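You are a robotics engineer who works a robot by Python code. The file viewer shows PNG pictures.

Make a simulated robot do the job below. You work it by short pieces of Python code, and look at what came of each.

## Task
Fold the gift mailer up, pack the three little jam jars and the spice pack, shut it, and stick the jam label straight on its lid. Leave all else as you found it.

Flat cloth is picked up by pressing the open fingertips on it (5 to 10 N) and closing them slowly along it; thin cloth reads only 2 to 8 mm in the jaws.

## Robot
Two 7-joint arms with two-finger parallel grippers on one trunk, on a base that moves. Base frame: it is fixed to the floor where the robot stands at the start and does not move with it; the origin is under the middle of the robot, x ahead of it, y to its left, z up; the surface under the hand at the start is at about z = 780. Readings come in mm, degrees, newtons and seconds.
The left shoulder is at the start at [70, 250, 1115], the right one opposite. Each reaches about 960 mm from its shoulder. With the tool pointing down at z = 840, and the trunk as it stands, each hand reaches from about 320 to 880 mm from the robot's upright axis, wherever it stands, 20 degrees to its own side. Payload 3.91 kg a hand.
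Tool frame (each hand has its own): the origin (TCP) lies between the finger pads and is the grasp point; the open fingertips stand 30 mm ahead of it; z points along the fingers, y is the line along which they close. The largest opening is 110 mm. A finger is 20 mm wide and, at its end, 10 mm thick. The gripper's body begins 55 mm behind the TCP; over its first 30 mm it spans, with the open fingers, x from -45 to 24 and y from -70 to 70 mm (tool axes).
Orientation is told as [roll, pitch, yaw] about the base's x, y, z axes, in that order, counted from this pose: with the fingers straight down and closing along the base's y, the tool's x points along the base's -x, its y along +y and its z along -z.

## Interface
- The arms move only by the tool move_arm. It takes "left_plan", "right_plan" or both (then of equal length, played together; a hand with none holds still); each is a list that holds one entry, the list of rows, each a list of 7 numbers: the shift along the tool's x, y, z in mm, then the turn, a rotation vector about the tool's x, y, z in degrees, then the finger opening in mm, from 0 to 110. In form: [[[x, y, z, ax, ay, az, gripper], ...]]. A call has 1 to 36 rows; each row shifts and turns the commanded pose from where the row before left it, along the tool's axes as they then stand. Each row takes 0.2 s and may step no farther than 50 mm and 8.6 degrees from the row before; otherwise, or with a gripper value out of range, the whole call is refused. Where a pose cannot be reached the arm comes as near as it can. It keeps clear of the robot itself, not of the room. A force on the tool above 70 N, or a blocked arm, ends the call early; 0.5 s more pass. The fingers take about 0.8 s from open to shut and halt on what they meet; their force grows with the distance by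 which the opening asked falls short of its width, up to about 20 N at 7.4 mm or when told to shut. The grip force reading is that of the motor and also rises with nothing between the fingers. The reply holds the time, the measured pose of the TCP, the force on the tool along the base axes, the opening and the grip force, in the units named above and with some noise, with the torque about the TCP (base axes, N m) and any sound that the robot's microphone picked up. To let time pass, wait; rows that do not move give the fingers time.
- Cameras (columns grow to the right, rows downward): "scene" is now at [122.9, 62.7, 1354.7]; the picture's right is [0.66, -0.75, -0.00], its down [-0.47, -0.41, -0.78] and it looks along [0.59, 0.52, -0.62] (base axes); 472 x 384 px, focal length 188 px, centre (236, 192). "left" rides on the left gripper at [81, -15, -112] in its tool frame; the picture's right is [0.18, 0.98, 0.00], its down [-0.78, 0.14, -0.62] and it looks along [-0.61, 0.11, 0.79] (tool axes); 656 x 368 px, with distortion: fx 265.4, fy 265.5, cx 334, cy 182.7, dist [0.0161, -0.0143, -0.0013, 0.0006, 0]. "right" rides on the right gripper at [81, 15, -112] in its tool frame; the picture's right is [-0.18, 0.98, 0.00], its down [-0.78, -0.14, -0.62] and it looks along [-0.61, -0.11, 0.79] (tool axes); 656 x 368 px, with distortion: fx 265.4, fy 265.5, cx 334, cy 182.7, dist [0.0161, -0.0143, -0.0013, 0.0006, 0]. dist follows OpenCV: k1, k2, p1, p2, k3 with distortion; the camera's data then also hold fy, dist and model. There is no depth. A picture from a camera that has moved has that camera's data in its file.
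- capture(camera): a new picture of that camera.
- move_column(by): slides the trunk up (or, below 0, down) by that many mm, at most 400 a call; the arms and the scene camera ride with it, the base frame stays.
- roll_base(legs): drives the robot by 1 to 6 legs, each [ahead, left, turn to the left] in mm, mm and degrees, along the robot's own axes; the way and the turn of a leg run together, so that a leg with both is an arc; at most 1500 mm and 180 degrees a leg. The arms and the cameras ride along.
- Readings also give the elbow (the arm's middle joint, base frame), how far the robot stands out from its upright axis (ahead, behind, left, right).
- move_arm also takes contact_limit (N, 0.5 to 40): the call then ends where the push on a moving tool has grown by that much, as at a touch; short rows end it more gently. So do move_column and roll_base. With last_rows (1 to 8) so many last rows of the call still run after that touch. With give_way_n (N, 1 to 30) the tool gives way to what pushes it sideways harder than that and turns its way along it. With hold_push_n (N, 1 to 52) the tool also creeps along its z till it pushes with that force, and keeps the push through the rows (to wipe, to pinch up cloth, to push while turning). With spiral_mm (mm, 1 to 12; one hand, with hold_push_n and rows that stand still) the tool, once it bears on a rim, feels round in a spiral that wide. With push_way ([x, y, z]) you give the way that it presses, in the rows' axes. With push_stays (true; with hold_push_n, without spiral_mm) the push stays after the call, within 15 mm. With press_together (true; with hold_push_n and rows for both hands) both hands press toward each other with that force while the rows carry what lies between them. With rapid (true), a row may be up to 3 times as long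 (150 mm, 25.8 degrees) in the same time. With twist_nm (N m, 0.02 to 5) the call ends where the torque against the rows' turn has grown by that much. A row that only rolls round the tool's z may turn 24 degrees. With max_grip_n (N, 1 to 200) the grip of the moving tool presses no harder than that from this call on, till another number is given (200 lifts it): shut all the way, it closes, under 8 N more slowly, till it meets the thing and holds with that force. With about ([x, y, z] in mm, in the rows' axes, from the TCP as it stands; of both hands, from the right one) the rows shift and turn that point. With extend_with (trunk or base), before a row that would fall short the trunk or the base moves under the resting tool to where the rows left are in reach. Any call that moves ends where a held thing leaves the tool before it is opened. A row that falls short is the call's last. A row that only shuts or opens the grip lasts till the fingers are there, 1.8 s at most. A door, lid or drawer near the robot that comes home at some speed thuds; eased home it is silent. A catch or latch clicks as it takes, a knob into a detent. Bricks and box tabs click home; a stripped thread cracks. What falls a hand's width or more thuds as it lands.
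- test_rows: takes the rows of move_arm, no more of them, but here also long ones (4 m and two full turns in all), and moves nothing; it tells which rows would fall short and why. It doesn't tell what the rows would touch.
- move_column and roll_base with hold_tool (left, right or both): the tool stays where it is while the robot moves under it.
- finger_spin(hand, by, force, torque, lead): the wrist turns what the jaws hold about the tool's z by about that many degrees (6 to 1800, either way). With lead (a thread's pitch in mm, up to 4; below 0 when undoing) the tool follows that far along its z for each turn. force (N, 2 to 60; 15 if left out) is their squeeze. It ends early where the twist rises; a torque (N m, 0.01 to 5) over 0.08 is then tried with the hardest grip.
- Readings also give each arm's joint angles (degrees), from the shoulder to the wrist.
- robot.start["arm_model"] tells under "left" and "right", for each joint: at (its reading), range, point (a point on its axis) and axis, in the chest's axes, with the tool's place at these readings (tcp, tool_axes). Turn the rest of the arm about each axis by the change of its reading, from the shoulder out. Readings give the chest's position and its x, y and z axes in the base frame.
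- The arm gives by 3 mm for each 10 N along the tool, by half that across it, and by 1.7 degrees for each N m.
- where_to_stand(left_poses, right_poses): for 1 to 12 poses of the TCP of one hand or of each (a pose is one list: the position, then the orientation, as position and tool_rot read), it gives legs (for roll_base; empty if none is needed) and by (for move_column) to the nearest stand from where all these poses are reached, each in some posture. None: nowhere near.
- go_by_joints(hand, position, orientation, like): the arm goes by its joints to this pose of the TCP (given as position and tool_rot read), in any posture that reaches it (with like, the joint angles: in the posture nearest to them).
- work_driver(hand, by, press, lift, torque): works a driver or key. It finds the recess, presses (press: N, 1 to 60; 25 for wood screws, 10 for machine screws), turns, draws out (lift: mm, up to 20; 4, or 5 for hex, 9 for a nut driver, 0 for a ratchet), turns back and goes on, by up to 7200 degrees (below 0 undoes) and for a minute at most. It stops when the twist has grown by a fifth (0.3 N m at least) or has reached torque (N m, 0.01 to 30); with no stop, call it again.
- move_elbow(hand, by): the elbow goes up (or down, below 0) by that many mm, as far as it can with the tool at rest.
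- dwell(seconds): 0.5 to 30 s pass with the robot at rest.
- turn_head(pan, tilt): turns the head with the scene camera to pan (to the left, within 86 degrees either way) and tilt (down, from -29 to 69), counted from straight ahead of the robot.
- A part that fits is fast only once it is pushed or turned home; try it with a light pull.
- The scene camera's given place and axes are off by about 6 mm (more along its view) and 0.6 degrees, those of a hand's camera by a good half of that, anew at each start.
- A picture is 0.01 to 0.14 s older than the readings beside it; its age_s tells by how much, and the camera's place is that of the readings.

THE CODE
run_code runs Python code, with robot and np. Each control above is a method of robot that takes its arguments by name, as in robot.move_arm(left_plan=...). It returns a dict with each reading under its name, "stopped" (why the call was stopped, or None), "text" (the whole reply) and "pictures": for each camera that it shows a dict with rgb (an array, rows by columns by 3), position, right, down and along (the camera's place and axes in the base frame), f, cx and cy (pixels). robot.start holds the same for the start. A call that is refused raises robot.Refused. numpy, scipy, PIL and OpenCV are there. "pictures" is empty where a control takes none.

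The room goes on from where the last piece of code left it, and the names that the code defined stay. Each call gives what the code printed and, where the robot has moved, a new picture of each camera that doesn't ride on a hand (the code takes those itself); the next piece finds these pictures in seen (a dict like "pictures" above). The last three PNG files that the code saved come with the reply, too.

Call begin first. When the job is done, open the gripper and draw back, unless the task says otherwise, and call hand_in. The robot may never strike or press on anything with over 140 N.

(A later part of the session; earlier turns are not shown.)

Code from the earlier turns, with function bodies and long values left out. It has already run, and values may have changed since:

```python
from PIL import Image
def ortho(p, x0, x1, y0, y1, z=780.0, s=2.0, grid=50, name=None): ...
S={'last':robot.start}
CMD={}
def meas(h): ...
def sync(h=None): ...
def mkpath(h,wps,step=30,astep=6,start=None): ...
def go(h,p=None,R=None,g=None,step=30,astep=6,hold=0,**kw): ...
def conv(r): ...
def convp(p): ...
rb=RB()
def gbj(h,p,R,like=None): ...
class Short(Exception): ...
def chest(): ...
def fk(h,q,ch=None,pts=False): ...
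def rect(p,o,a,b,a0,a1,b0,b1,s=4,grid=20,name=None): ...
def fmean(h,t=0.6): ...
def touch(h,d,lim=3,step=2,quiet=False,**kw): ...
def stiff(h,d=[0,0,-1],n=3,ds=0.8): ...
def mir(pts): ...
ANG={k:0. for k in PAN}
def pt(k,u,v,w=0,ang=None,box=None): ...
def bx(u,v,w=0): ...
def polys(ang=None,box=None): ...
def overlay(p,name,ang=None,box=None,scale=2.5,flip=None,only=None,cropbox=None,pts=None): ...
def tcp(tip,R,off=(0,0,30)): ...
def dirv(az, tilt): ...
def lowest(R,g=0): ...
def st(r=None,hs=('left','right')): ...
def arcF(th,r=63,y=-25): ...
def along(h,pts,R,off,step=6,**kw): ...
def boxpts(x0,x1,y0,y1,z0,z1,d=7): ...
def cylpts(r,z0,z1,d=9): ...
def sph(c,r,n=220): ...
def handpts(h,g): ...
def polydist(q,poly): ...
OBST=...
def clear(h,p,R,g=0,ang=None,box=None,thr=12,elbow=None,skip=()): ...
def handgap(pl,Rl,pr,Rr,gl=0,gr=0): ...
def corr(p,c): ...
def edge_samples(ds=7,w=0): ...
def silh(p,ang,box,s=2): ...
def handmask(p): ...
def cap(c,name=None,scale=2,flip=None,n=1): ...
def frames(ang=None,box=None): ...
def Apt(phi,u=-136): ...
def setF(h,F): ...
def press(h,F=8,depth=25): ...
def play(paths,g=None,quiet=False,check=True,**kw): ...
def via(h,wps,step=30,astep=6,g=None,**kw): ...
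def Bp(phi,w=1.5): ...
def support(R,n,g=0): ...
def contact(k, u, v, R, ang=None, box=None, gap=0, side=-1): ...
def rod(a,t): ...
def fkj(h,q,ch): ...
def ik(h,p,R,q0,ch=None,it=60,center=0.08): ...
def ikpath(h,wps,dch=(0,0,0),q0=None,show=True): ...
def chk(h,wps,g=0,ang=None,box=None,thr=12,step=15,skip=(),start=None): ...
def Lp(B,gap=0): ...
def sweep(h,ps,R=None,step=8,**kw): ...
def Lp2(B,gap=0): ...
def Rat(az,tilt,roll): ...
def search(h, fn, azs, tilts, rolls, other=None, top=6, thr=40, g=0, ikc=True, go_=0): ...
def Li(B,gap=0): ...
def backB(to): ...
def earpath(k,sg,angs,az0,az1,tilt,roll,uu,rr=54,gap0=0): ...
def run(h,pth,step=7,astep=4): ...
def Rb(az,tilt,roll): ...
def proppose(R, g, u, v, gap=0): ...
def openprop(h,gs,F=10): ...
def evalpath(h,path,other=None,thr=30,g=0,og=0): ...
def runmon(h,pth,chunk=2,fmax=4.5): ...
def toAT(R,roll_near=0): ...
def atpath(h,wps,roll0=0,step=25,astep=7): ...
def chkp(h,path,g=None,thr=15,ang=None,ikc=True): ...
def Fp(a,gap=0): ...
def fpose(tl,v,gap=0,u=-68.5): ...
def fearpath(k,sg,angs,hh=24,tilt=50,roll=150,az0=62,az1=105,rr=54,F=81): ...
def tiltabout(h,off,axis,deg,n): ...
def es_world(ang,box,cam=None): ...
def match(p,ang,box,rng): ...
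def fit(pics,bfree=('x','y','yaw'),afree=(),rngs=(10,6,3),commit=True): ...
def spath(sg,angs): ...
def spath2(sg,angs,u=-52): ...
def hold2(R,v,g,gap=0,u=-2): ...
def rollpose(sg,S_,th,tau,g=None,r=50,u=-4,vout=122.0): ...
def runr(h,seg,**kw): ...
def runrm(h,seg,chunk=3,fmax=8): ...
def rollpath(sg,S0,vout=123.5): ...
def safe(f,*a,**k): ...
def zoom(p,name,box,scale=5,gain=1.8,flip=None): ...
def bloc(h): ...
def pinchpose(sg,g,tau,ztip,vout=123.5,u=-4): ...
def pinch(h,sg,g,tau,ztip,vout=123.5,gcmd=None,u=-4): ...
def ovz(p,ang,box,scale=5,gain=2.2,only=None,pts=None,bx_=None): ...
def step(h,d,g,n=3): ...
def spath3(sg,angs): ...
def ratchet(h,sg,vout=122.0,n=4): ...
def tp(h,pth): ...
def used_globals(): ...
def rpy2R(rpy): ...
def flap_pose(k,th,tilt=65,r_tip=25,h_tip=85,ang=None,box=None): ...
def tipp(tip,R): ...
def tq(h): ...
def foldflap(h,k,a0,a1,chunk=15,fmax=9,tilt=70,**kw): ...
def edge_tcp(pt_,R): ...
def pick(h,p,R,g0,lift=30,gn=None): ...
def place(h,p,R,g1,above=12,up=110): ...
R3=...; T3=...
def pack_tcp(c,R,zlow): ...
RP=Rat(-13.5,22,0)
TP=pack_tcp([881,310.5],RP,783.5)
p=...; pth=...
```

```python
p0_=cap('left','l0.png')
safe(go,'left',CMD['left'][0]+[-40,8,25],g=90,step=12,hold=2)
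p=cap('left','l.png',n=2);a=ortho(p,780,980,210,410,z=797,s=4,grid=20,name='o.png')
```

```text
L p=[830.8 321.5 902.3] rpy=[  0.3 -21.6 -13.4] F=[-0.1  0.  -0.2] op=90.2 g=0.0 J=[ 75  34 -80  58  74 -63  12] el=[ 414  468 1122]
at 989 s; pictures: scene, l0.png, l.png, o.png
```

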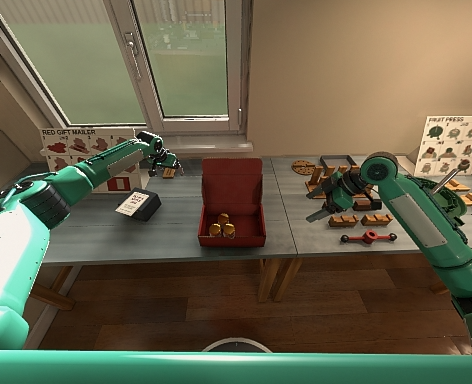

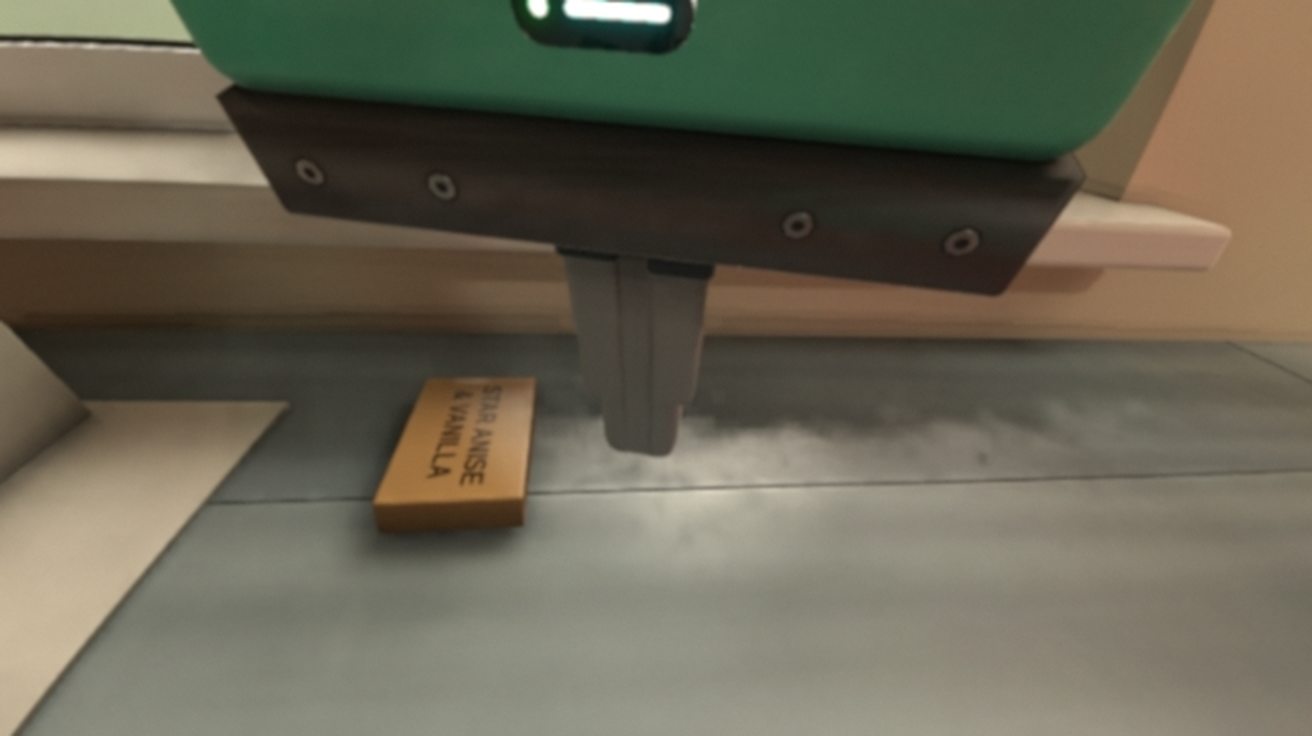

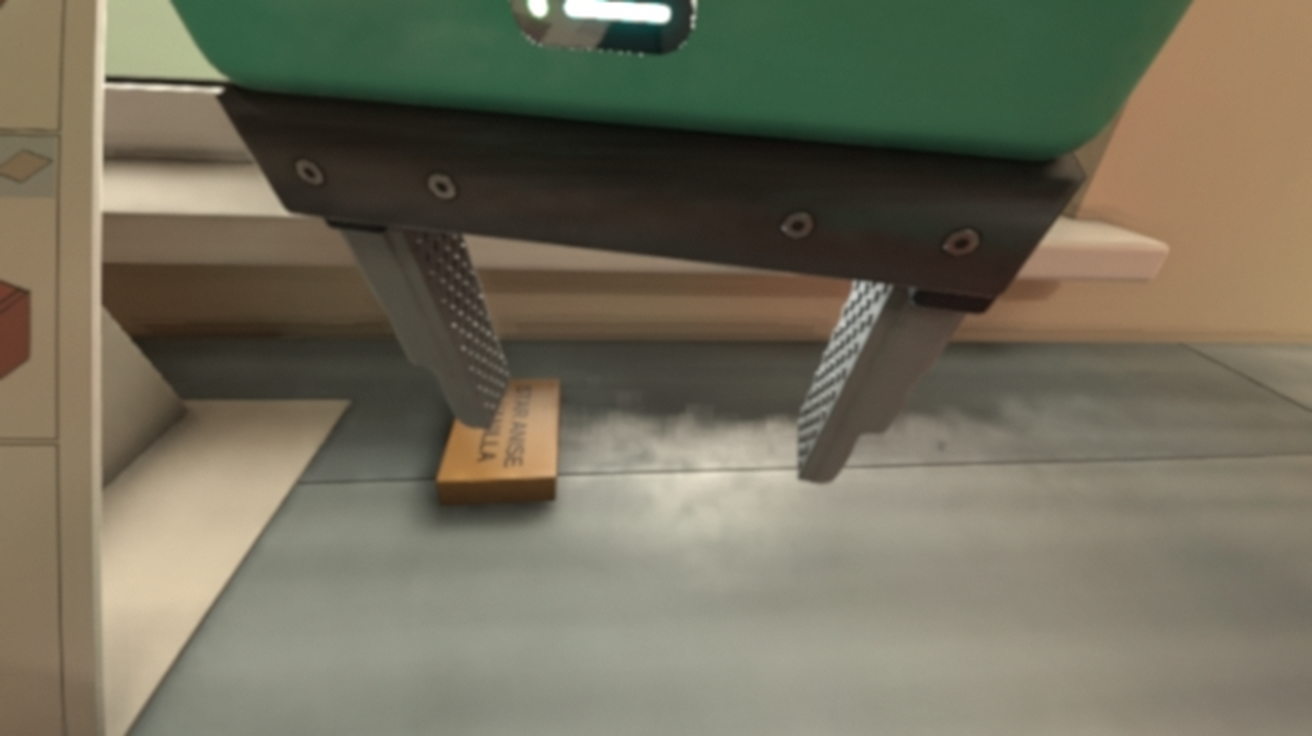

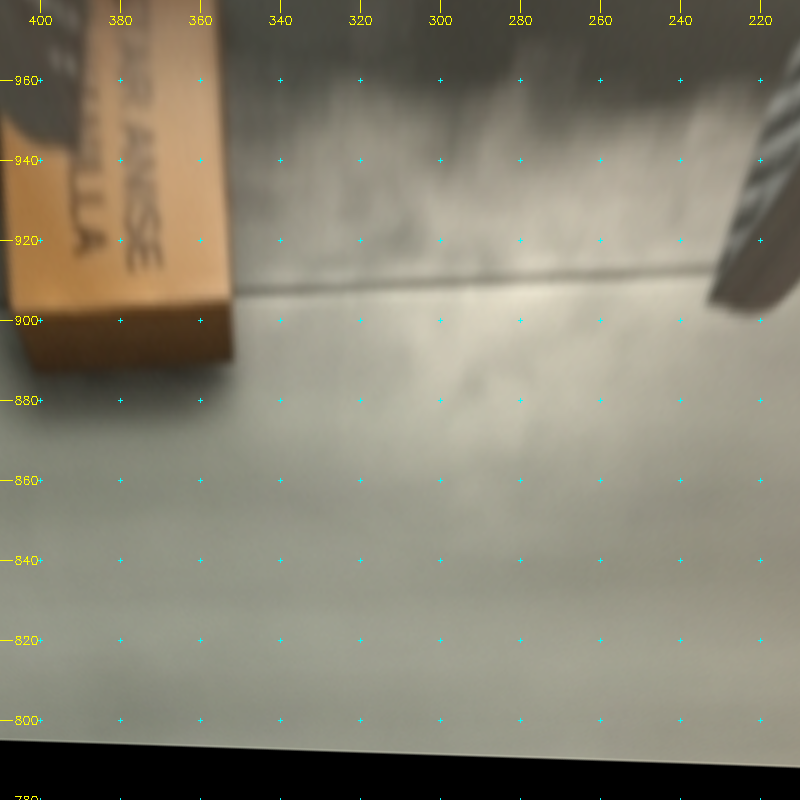

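```python
for dx in (100,140):
  for dz in (0,-50):
    cp,cR=chest();ch=(cp+[dx,0,dz],cR)
    out=[]
    for tilt in (8,15,22):
        RP=Rat(3,tilt,0);q,e,el=ik('left',pack_tcp([948,382],RP,781),RP,np.array(S['last']['left_joint angles']),ch)
        out.append((tilt,round(float(e),1),int(q[3])))
    print(dx,dz,out)
safe(go,'left',[720,320,930],Rat(0,15,0),step=25)
print(S['last']['stands out'])
```

```text
100 0 [(8, 0.0, 13), (15, 0.0, 35), (22, 0.0, 45)]
100 -50 [(8, 0.0, 27), (15, 0.0, 41), (22, 0.0, 51)]
140 0 [(8, 0.0, 42), (15, 0.0, 52), (22, 0.0, 59)]
140 -50 [(8, 0.0, 48), (15, 0.0, 57), (22, 0.0, 64)]
L p=[717.8 321.1 932.3] rpy=[  0.2 -14.8  -0. ] F=[-0.   0.4  0. ] op=90.2 g=0.2 J=[ 76  46 -81  85  71 -76  40] el=[ 362  535 1138]
[737.0, 290.0, 602.0, 624.0]
at 991 s; pictures: scene
```

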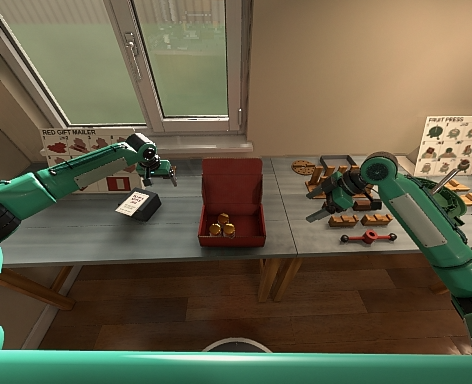

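```python
r=rb.roll_base(legs=[[130,0,0]]);print(r['stopped'],r['robot x, y, heading']);sync();st()
RP=Rat(3,10,0)
safe(go,'left',[900,375,890],RP,step=20)
p=cap('left','l.png',n=2);a=ortho(p,880,1020,310,450,z=796,s=5,grid=20);b=ortho(p,880,1020,310,450,z=780,s=5,grid=20);Image.fromarray(np.hstack([a,b])).save('o.png')
```

```text
None [138.9, 32.4, 8.9]
L p=[848.3 320.  931.6] rpy=[  0.1 -14.8  -0.1] F=[ 0.3  0.1 -0.2] op=90.2 g=0.0 J=[ 76  46 -81  85  71 -76  40] el=[ 494  534 1140]
R p=[ 671.1 -230.5 1000.8] rpy=[  0.2 -32.3  75.1] F=[-0.3  0.6 -0.1] op=90.3 g=0.1 J=[ 34  47 -23 116  81 -92 -30] el=[ 384 -525  986]
L p=[899.2 376.2 890.5] rpy=[-0.  -9.9  3.1] F=[-0.5 -0.5  0.6] op=90.2 g=0.1 J=[ 74  40 -80  64  75 -75  28] el=[ 517  506 1124]
at 994 s; pictures: scene, l.png, o.png
```

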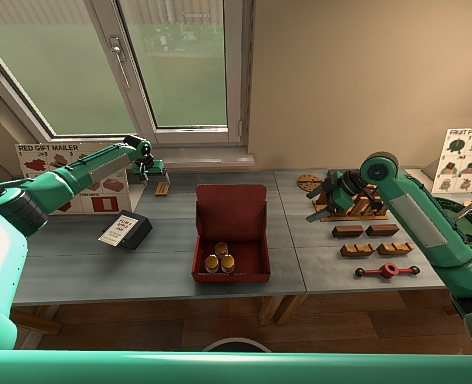

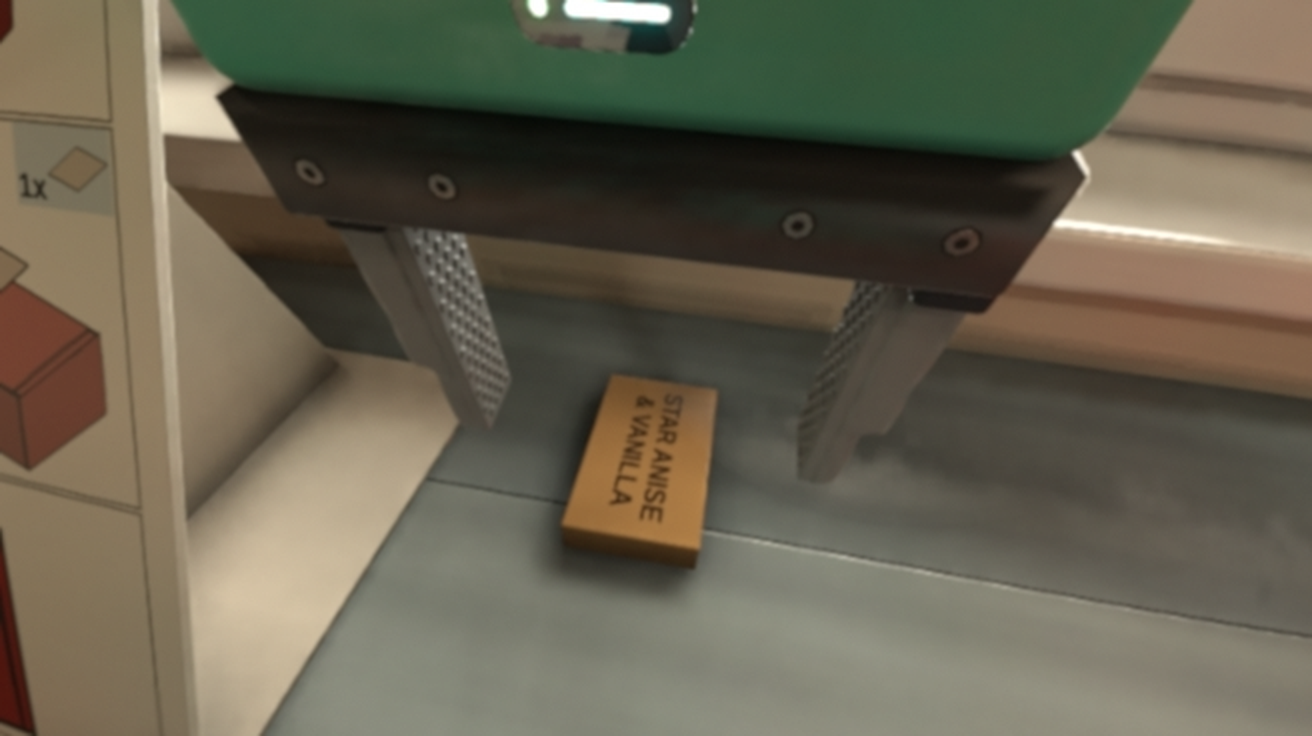

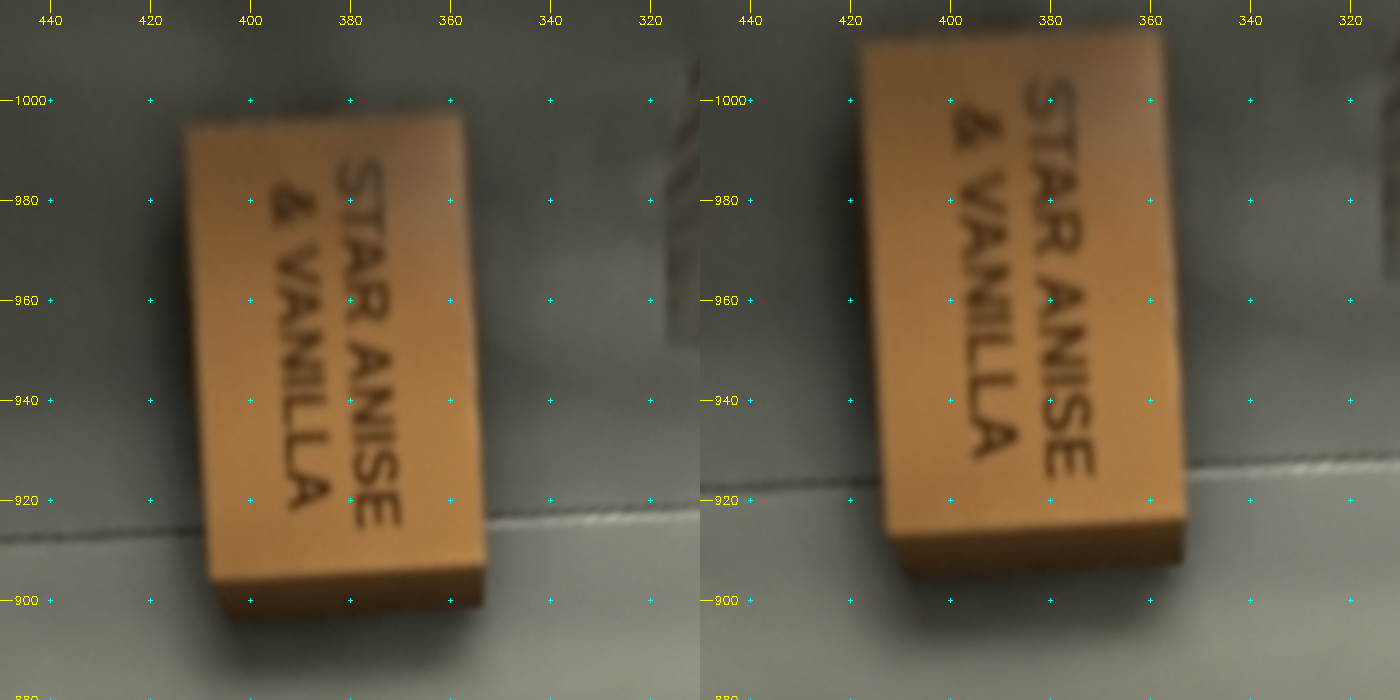

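```python
sync('left')
RP=Rat(3,8,0);TP=pack_tcp([951,382.8],RP,786)
OBST['card']=((790,1000),(478,930),(780,1075))
chkp('left',[(TP,RP)]*3,72,30)
safe(go,'left',TP+[0,0,25],RP,g=72,step=15);sync('left')
safe(go,'left',TP,RP,step=6,contact_limit=4)
p_,f_,hit_=touch('left',[0,0,-12],lim=2.5,step=1.5)
print('table z by lowest edge',p_[2]+lowest(RP))
safe(go,'left',CMD['left'][0]+[0,0,0.8],g=60,hold=2,quiet=True,check=False)
p=cap('left','l0.png')
safe(go,'left',None,None,g=0,hold=8,check=False,max_grip_n=7)
print(fmean('left'));p=cap('left','l.png')
```

```text
chk left {'f+/table': 6, 'f-/table': 6, 'hand': 573}
   ik worst 0.0 end [ 71  27 -79  37  76 -70  13] [ 558  421 1091] min elbow z 1091
L p=[948.9 382.7 842.1] rpy=[-0.  -7.9  3.2] F=[-0.6  0.4  0.8] op=72.2 g=0.1 J=[ 73  28 -79  39  76 -72  14] el=[ 558  429 1104]
L p=[947.4 383.4 817.6] rpy=[-0.  -8.3  2.6] F=[-0.5 -0.   0.5] op=72.2 g=0.0 J=[ 71  27 -79  38  76 -70  13] el=[ 557  425 1089]
STOPPED: stopped in row 7 (left hand): the force on the tool changed by as much as was asked; the c
touch left [947.4 382.6 810.6] F [0.5 0.  0.6] hit
table z by lowest edge 779.5002269281523
L p=[946.2 382.1 811.7] rpy=[-0.  -8.   2.6] F=[-0.  -0.1  0.2] op=54.4 g=6.3 J=[ 70  26 -78  36  76 -69  12] el=[ 562  420 1089]
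(array([ 0.1, -0. ,  0.8]), array([946.2, 382.1, 811.7]))
at 1004 s; pictures: scene, l0.png, l.png
```

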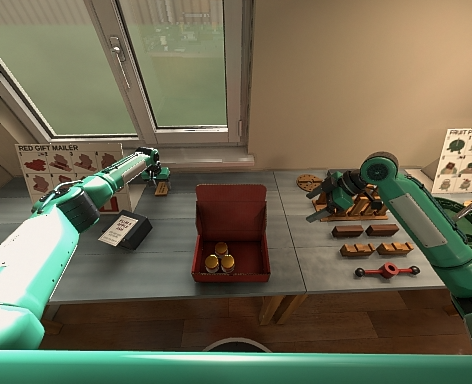

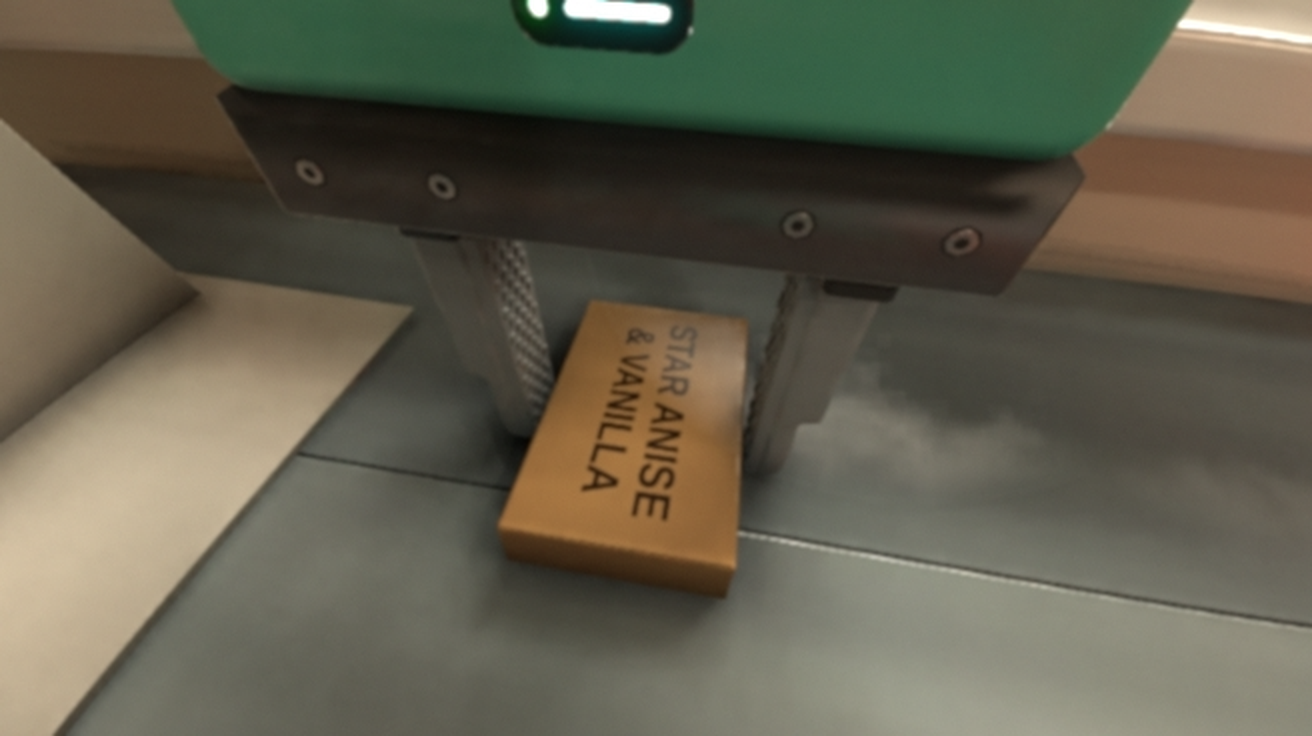

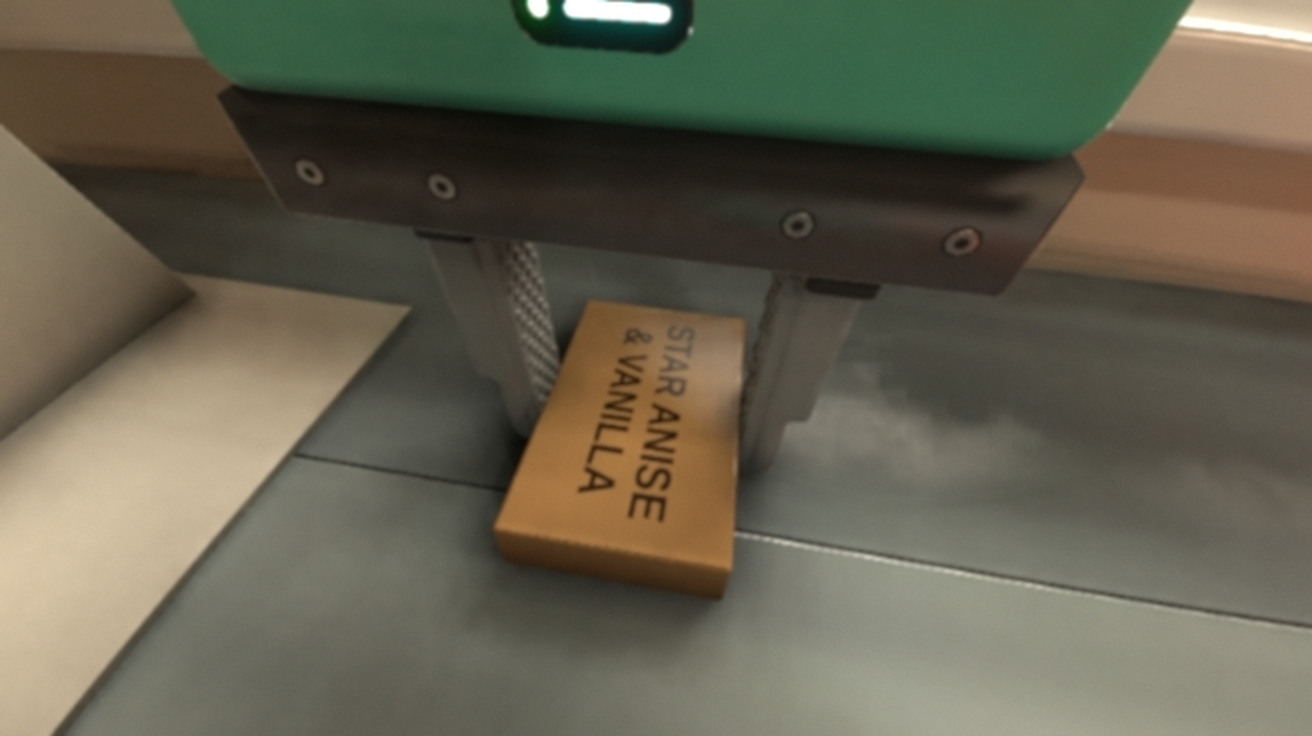

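```python
safe(go,'left',CMD['left'][0]+[0,0,25],step=6)
print(S['last']['left_opening'])
assert 50<S['last']['left_opening']<57
safe(via,'left',[([900,330,900],None),([740,270,935],Rat(0,8,0))],step=18)
assert 50<S['last']['left_opening']<57
r=rb.roll_base(legs=[[-130,0,0]]);print(r['stopped'],r['robot x, y, heading']);sync();st()
R4=Rb(0,8,0)
pth=mkpath('left',[([510,260,935],R4),([505,-10,935],R4)],step=18)
chkp('left',pth,55,25)
safe(play,{'left':pth});sync()
pl=cap('left',n=2);pr=cap('right',n=2);ps=cap('scene',n=2)
fit([pl,pr,ps],('x','y','yaw'),(),commit=False)
overlay(pl,'l.png');overlay(pr,'r.png')
```

```text
L p=[946.3 382.1 836.9] rpy=[ 0.1 -8.   2.6] F=[ 0.5 -0.1  0.4] op=54.4 g=5.5 J=[ 72  28 -78  40  75 -72  14] el=[ 556  433 1096]
54.4
L p=[739.6 268.1 937. ] rpy=[ 0.2 -7.7  0.3] F=[ 1.   0.4 -1.1] op=54.4 g=6.0 J=[ 72  50 -78 104  72 -86  54] el=[ 470  551 1129]
None [10.3, 15.1, 9.1]
L p=[611.5 268.  936.3] rpy=[ 0.2 -7.7  0.2] F=[0.  0.  0.2] op=54.4 g=6.0 J=[ 72  50 -78 104  72 -86  54] el=[ 344  551 1128]
R p=[ 541.3 -231.9  999.3] rpy=[  0.2 -32.1  75. ] F=[-0.2  0.  -0.8] op=90.3 g=0.0 J=[ 34  47 -23 116  81 -92 -30] el=[ 252 -529  986]
chk left {'hand': 128}
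   ik worst 0.0 end [ 79  18 -91 109  70 -90  91] [ 462  358 1133] min elbow z 1122
L p=[505.6 -10.6 933.3] rpy=[-0.1 -7.9 -0.1] F=[ 0.1 -0.5 -0.1] op=54.4 g=5.6 J=[ 71  17 -82 108  65 -97  88] el=[ 447  356 1082]
fit n [115, 198, 209] med 0.84 {'x': 587.2, 'y': 32.8, 'yaw': 0.8} {}
at 1016 s; pictures: scene, l.png, r.png
```

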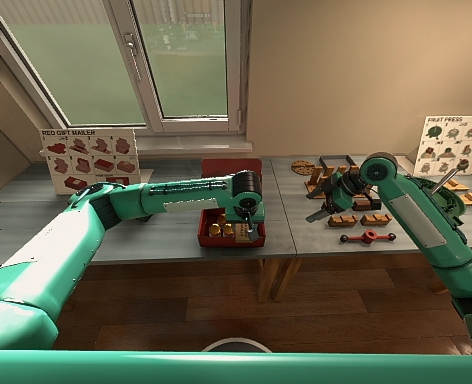

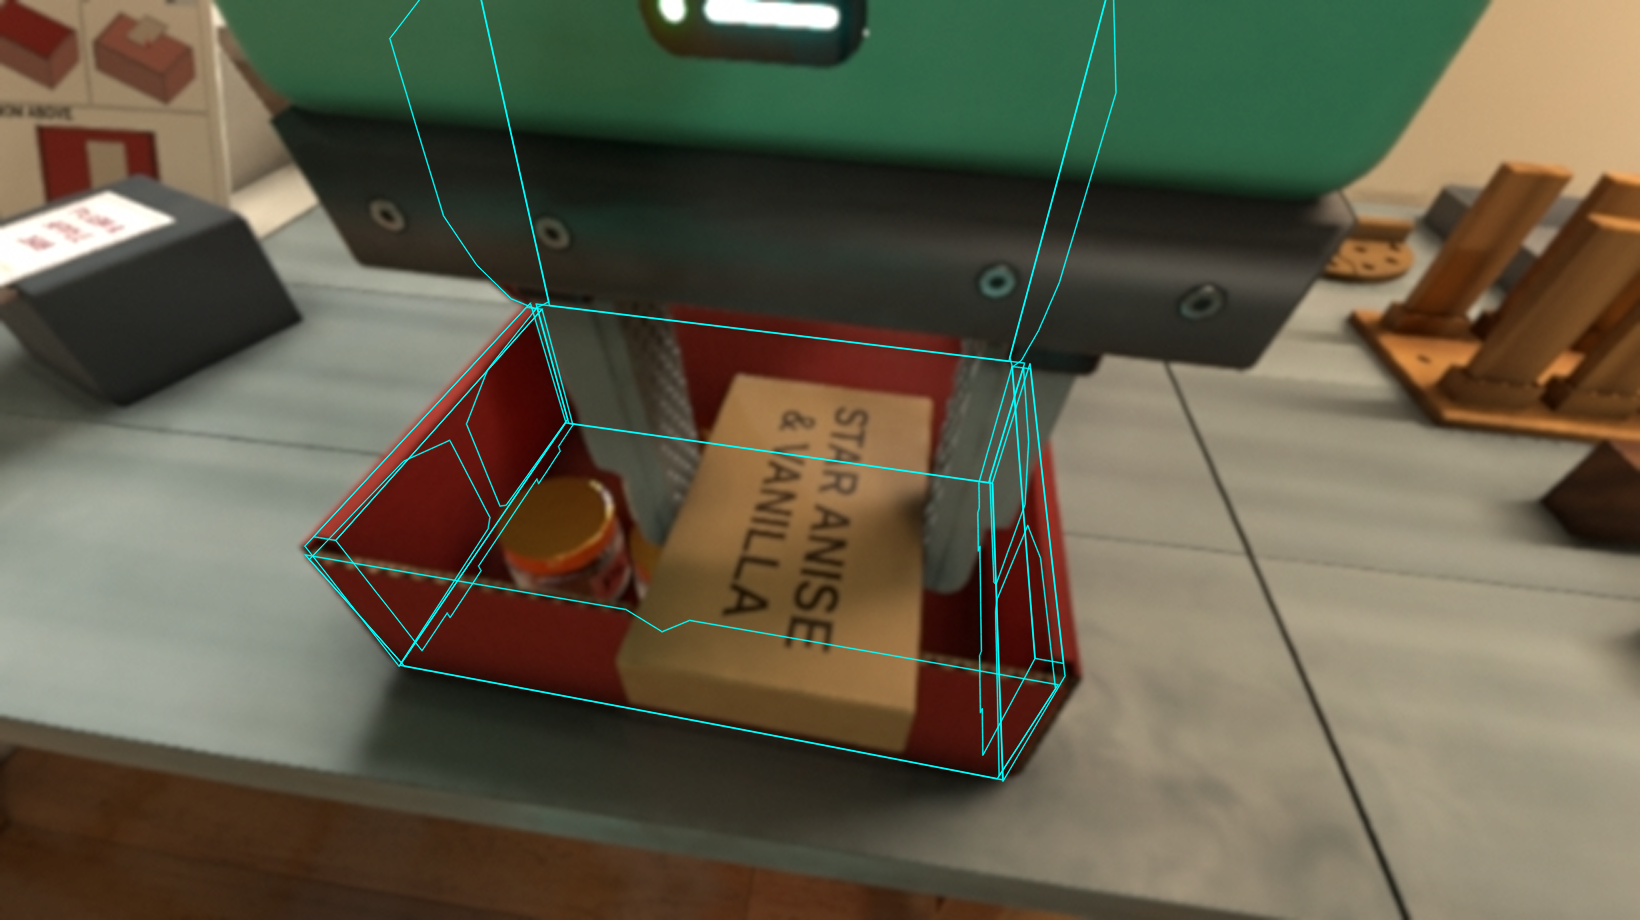

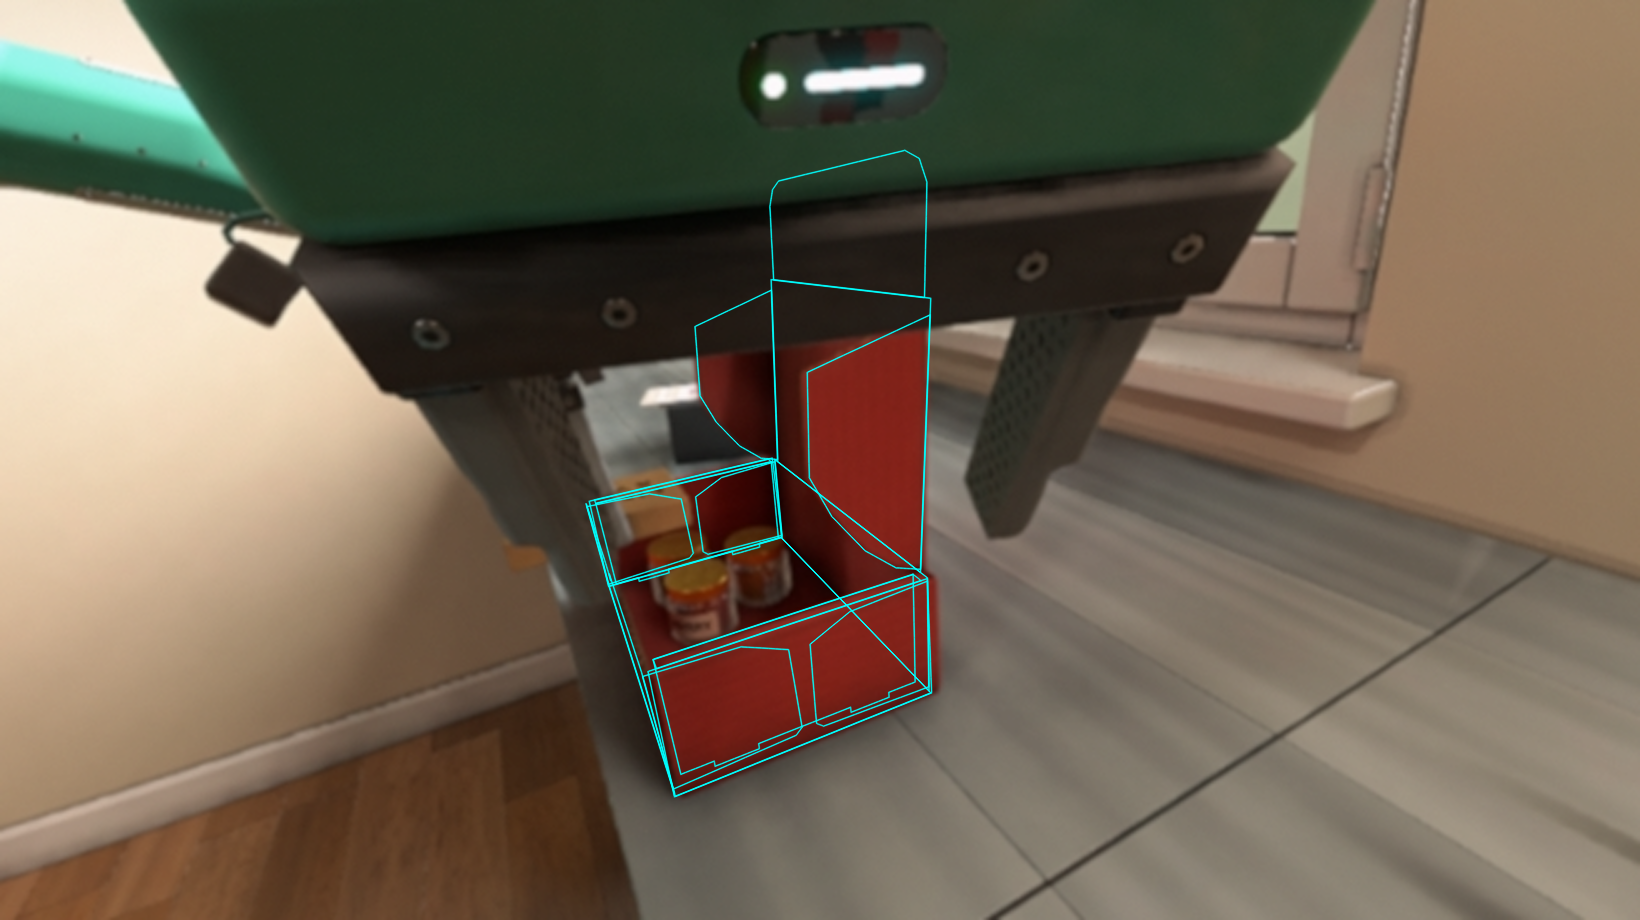

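```python
T4=pack_tcp(bx(22,-45.5)[:2],R4,783.8)
print(evalpath('left',[(T4+[0,0,dz],R4,None) for dz in (0,30,60,90)],meas('right'),thr=20,g=62,og=90))
r=go('left',T4+[0,0,90],R4,step=10,contact_limit=3);sync('left')
r=go('left',T4+[0,0,55],R4,step=8,contact_limit=3)
p=cap('left','l0.png')
if not r['stopped']: safe(place,'left',T4,R4,62,above=10,up=105)
p=cap('left','l.png')
```

```text
{'f+/base': 1, 'f+/table': 4, 'f-/base': 1, 'f-/PR': 19, 'f-/IR': 19, 'f-/table': 4, 'body/SR': 17, 'body/PR': 11, 'body/IR': 11, 'body/DR': 3, 'wrist/DR': 16, 'hand': 142, 'f-/DR': 14}
L p=[603.8 -10.7 905. ] rpy=[ 0.1 -8.3  0.1] F=[-0.7 -0.7  0.2] op=54.4 g=5.6 J=[ 71  14 -82  90  64 -90  74] el=[ 453  340 1086]
L p=[605.2 -12.5 870.7] rpy=[ 0.2 -7.7  0. ] F=[ 0.1  0.7 -1.2] op=54.4 g=6.0 J=[ 69  14 -85  88  62 -87  73] el=[ 453  335 1072]
STOPPED: stopped in row 9 (left hand): the force on the tool changed by as much as was asked; the c
set down [605.2 -14.2 814.2] expected [605.  -12.2 814.9] F [-0.3 -0.1 -0.1]
at 1034 s; pictures: scene, l0.png, l.png
```

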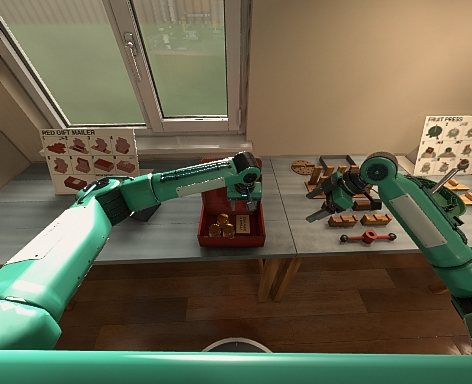

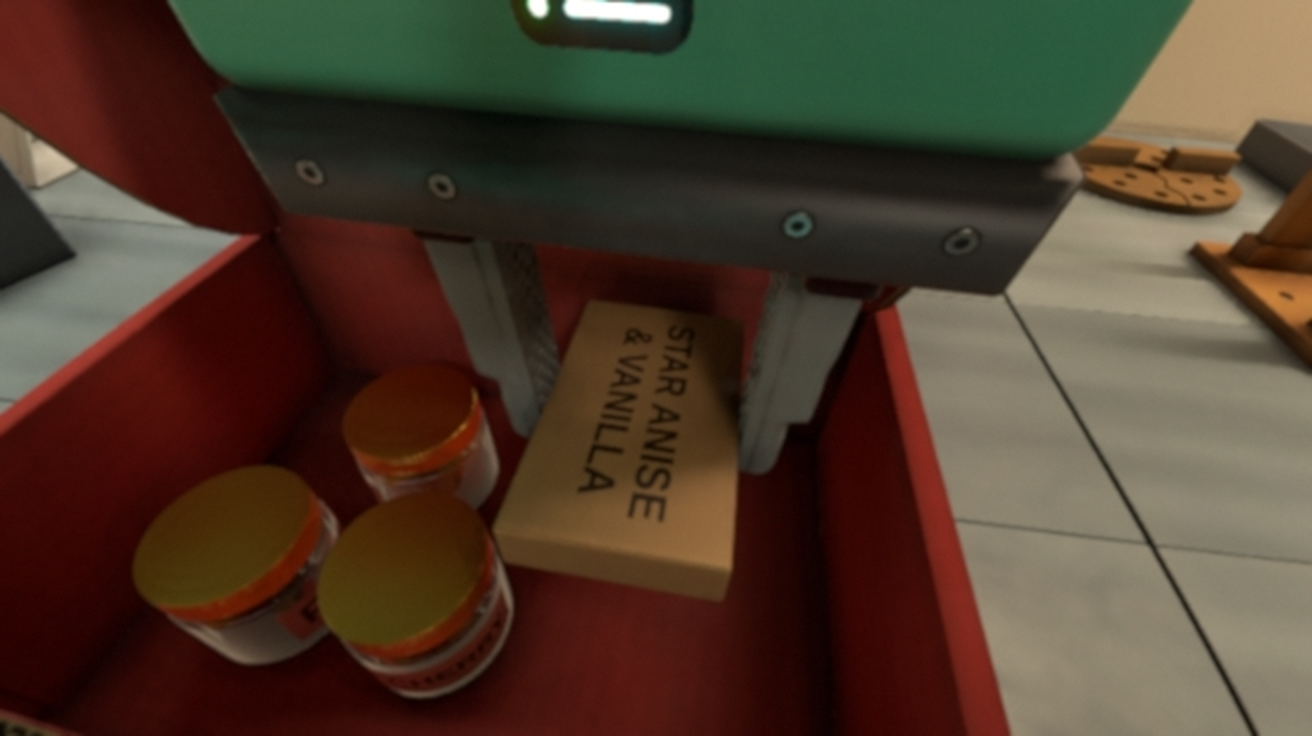

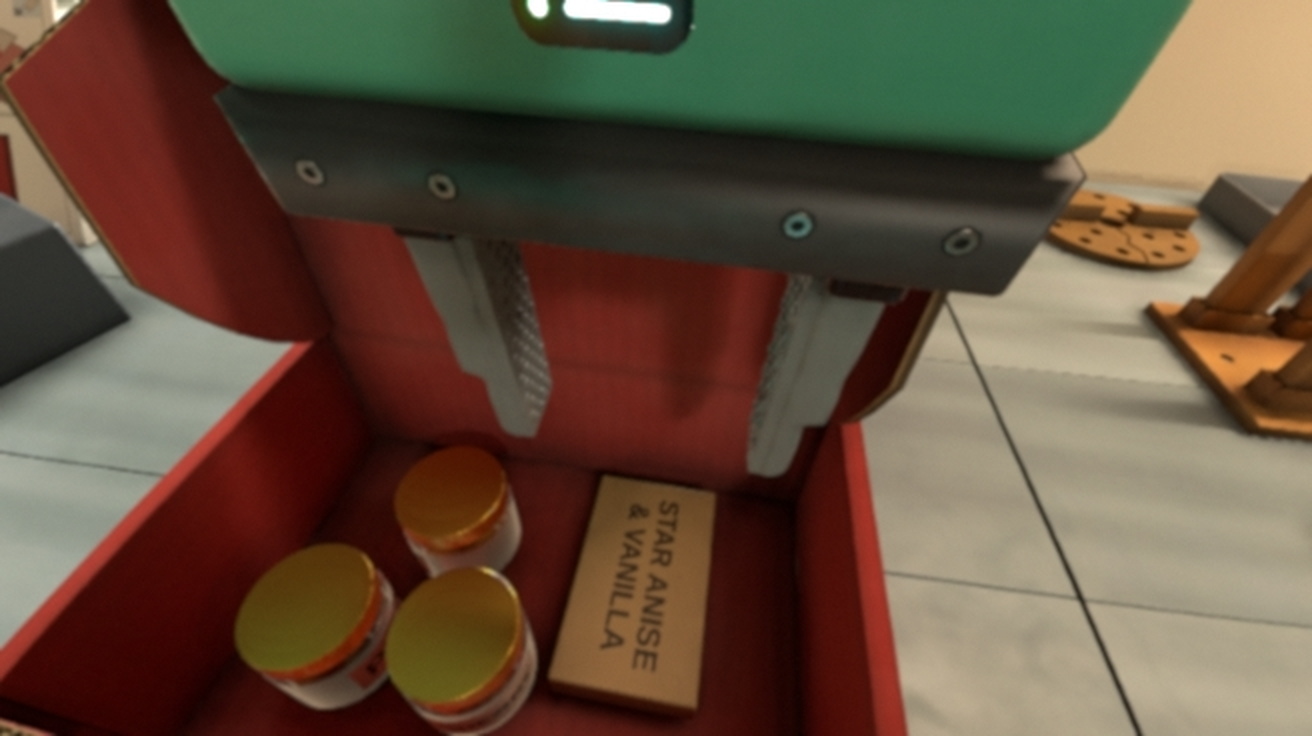

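```python
sync()
safe(via,'left',[([520,0,930],None),([470,40,950],Rat(0,38,0))],step=20,g=100,max_grip_n=200)
pl=cap('left',n=3);pr=cap('right',n=2);ps=cap('scene',n=2)
fit([pl,pr,ps],('x','y','yaw'),('lid','T'),commit=True)
overlay(pl,'l.png');cap('left','l0.png',scale=2.5,n=3)
def tuck_pose(th,lean=20,r_tip=24,v=0,ang=None,box=None,sg=-1):
    a=dict(ANG if ang is None else ang);a['T']=th
    Rk,t=frames(a,box)['T'];rh=Rk@np.array([1.,0,0]);vh=Rk@np.array([0,1.,0])
    z=-np.cos(np.radians(lean))*rh-sg*np.sin(np.radians(lean))*vh
    x=sg*vh-z*(z@(sg*vh));x/=np.linalg.norm(x)
    R=np.column_stack([x,np.cross(z,x),z]);tip=t+Rk@np.array([302+r_tip,v,0])
    return tip-30*z,R,a
for l0,l1 in ((30,30),(30,10),(15,15),(0,0)):
    q=np.array(S['last']['right_joint angles']);out=[]
    for th in (0,25,50,75,100):
        p_,R_,a_=tuck_pose(th,l0+(l1-l0)*th/100);q,e,el=ik('right',p_,R_,q);out.append((th,round(float(e),1),[int(i) for i in q[3:]],int(el[2])))
    print(l0,l1,out)
```

```text
L p=[470.5  40.7 948.9] rpy=[ -0.6 -38.1   0.2] F=[ 0.5  0.  -0.2] op=100.3 g=0.0 J=[  71   24  -93  130   32 -102  101] el=[ 435  402 1088]
fit n [105, 225, 238] med 0.84 {'x': 588.0, 'y': 30.4, 'yaw': 1.0} {'lid': (-0.3, 46), 'T': (-3.0, 42)}
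30 30 [(0, 0.0, [79, 88, -85, -34], 1110), (25, 0.0, [99, 70, -68, -28], 1113), (50, 0.0, [112, 38, -59, -20], 1081), (75, 0.0, [116, 0, -52, -17], 1012), (100, 0.0, [111, -42, -37, -9], 933)]
30 10 [(0, 0.0, [79, 88, -85, -34], 1110), (25, 0.0, [98, 68, -71, -25], 1132), (50, 0.0, [112, 35, -69, -11], 1116), (75, 0.0, [116, -4, -74, -7], 1042), (100, 0.0, [109, -46, -69, -4], 952)]
15 15 [(0, 0.0, [75, 89, -90, -31], 1170), (25, 0.0, [97, 69, -75, -18], 1186), (50, 0.0, [111, 36, -72, -4], 1158), (75, 0.0, [116, -3, -74, -2], 1071), (100, 0.0, [110, -44, -66, 0], 978)]
0 0 [(0, 0.0, [69, 91, -95, -29], 1222), (25, 0.0, [92, 73, -81, -11], 1250), (50, 0.0, [107, 42, -83, 7], 1234), (75, 0.0, [112, 4, -93, 11], 1146), (100, 0.0, [105, -42, -87, 0], 988)]
at 1036 s; pictures: scene, l.png, l0.png
```

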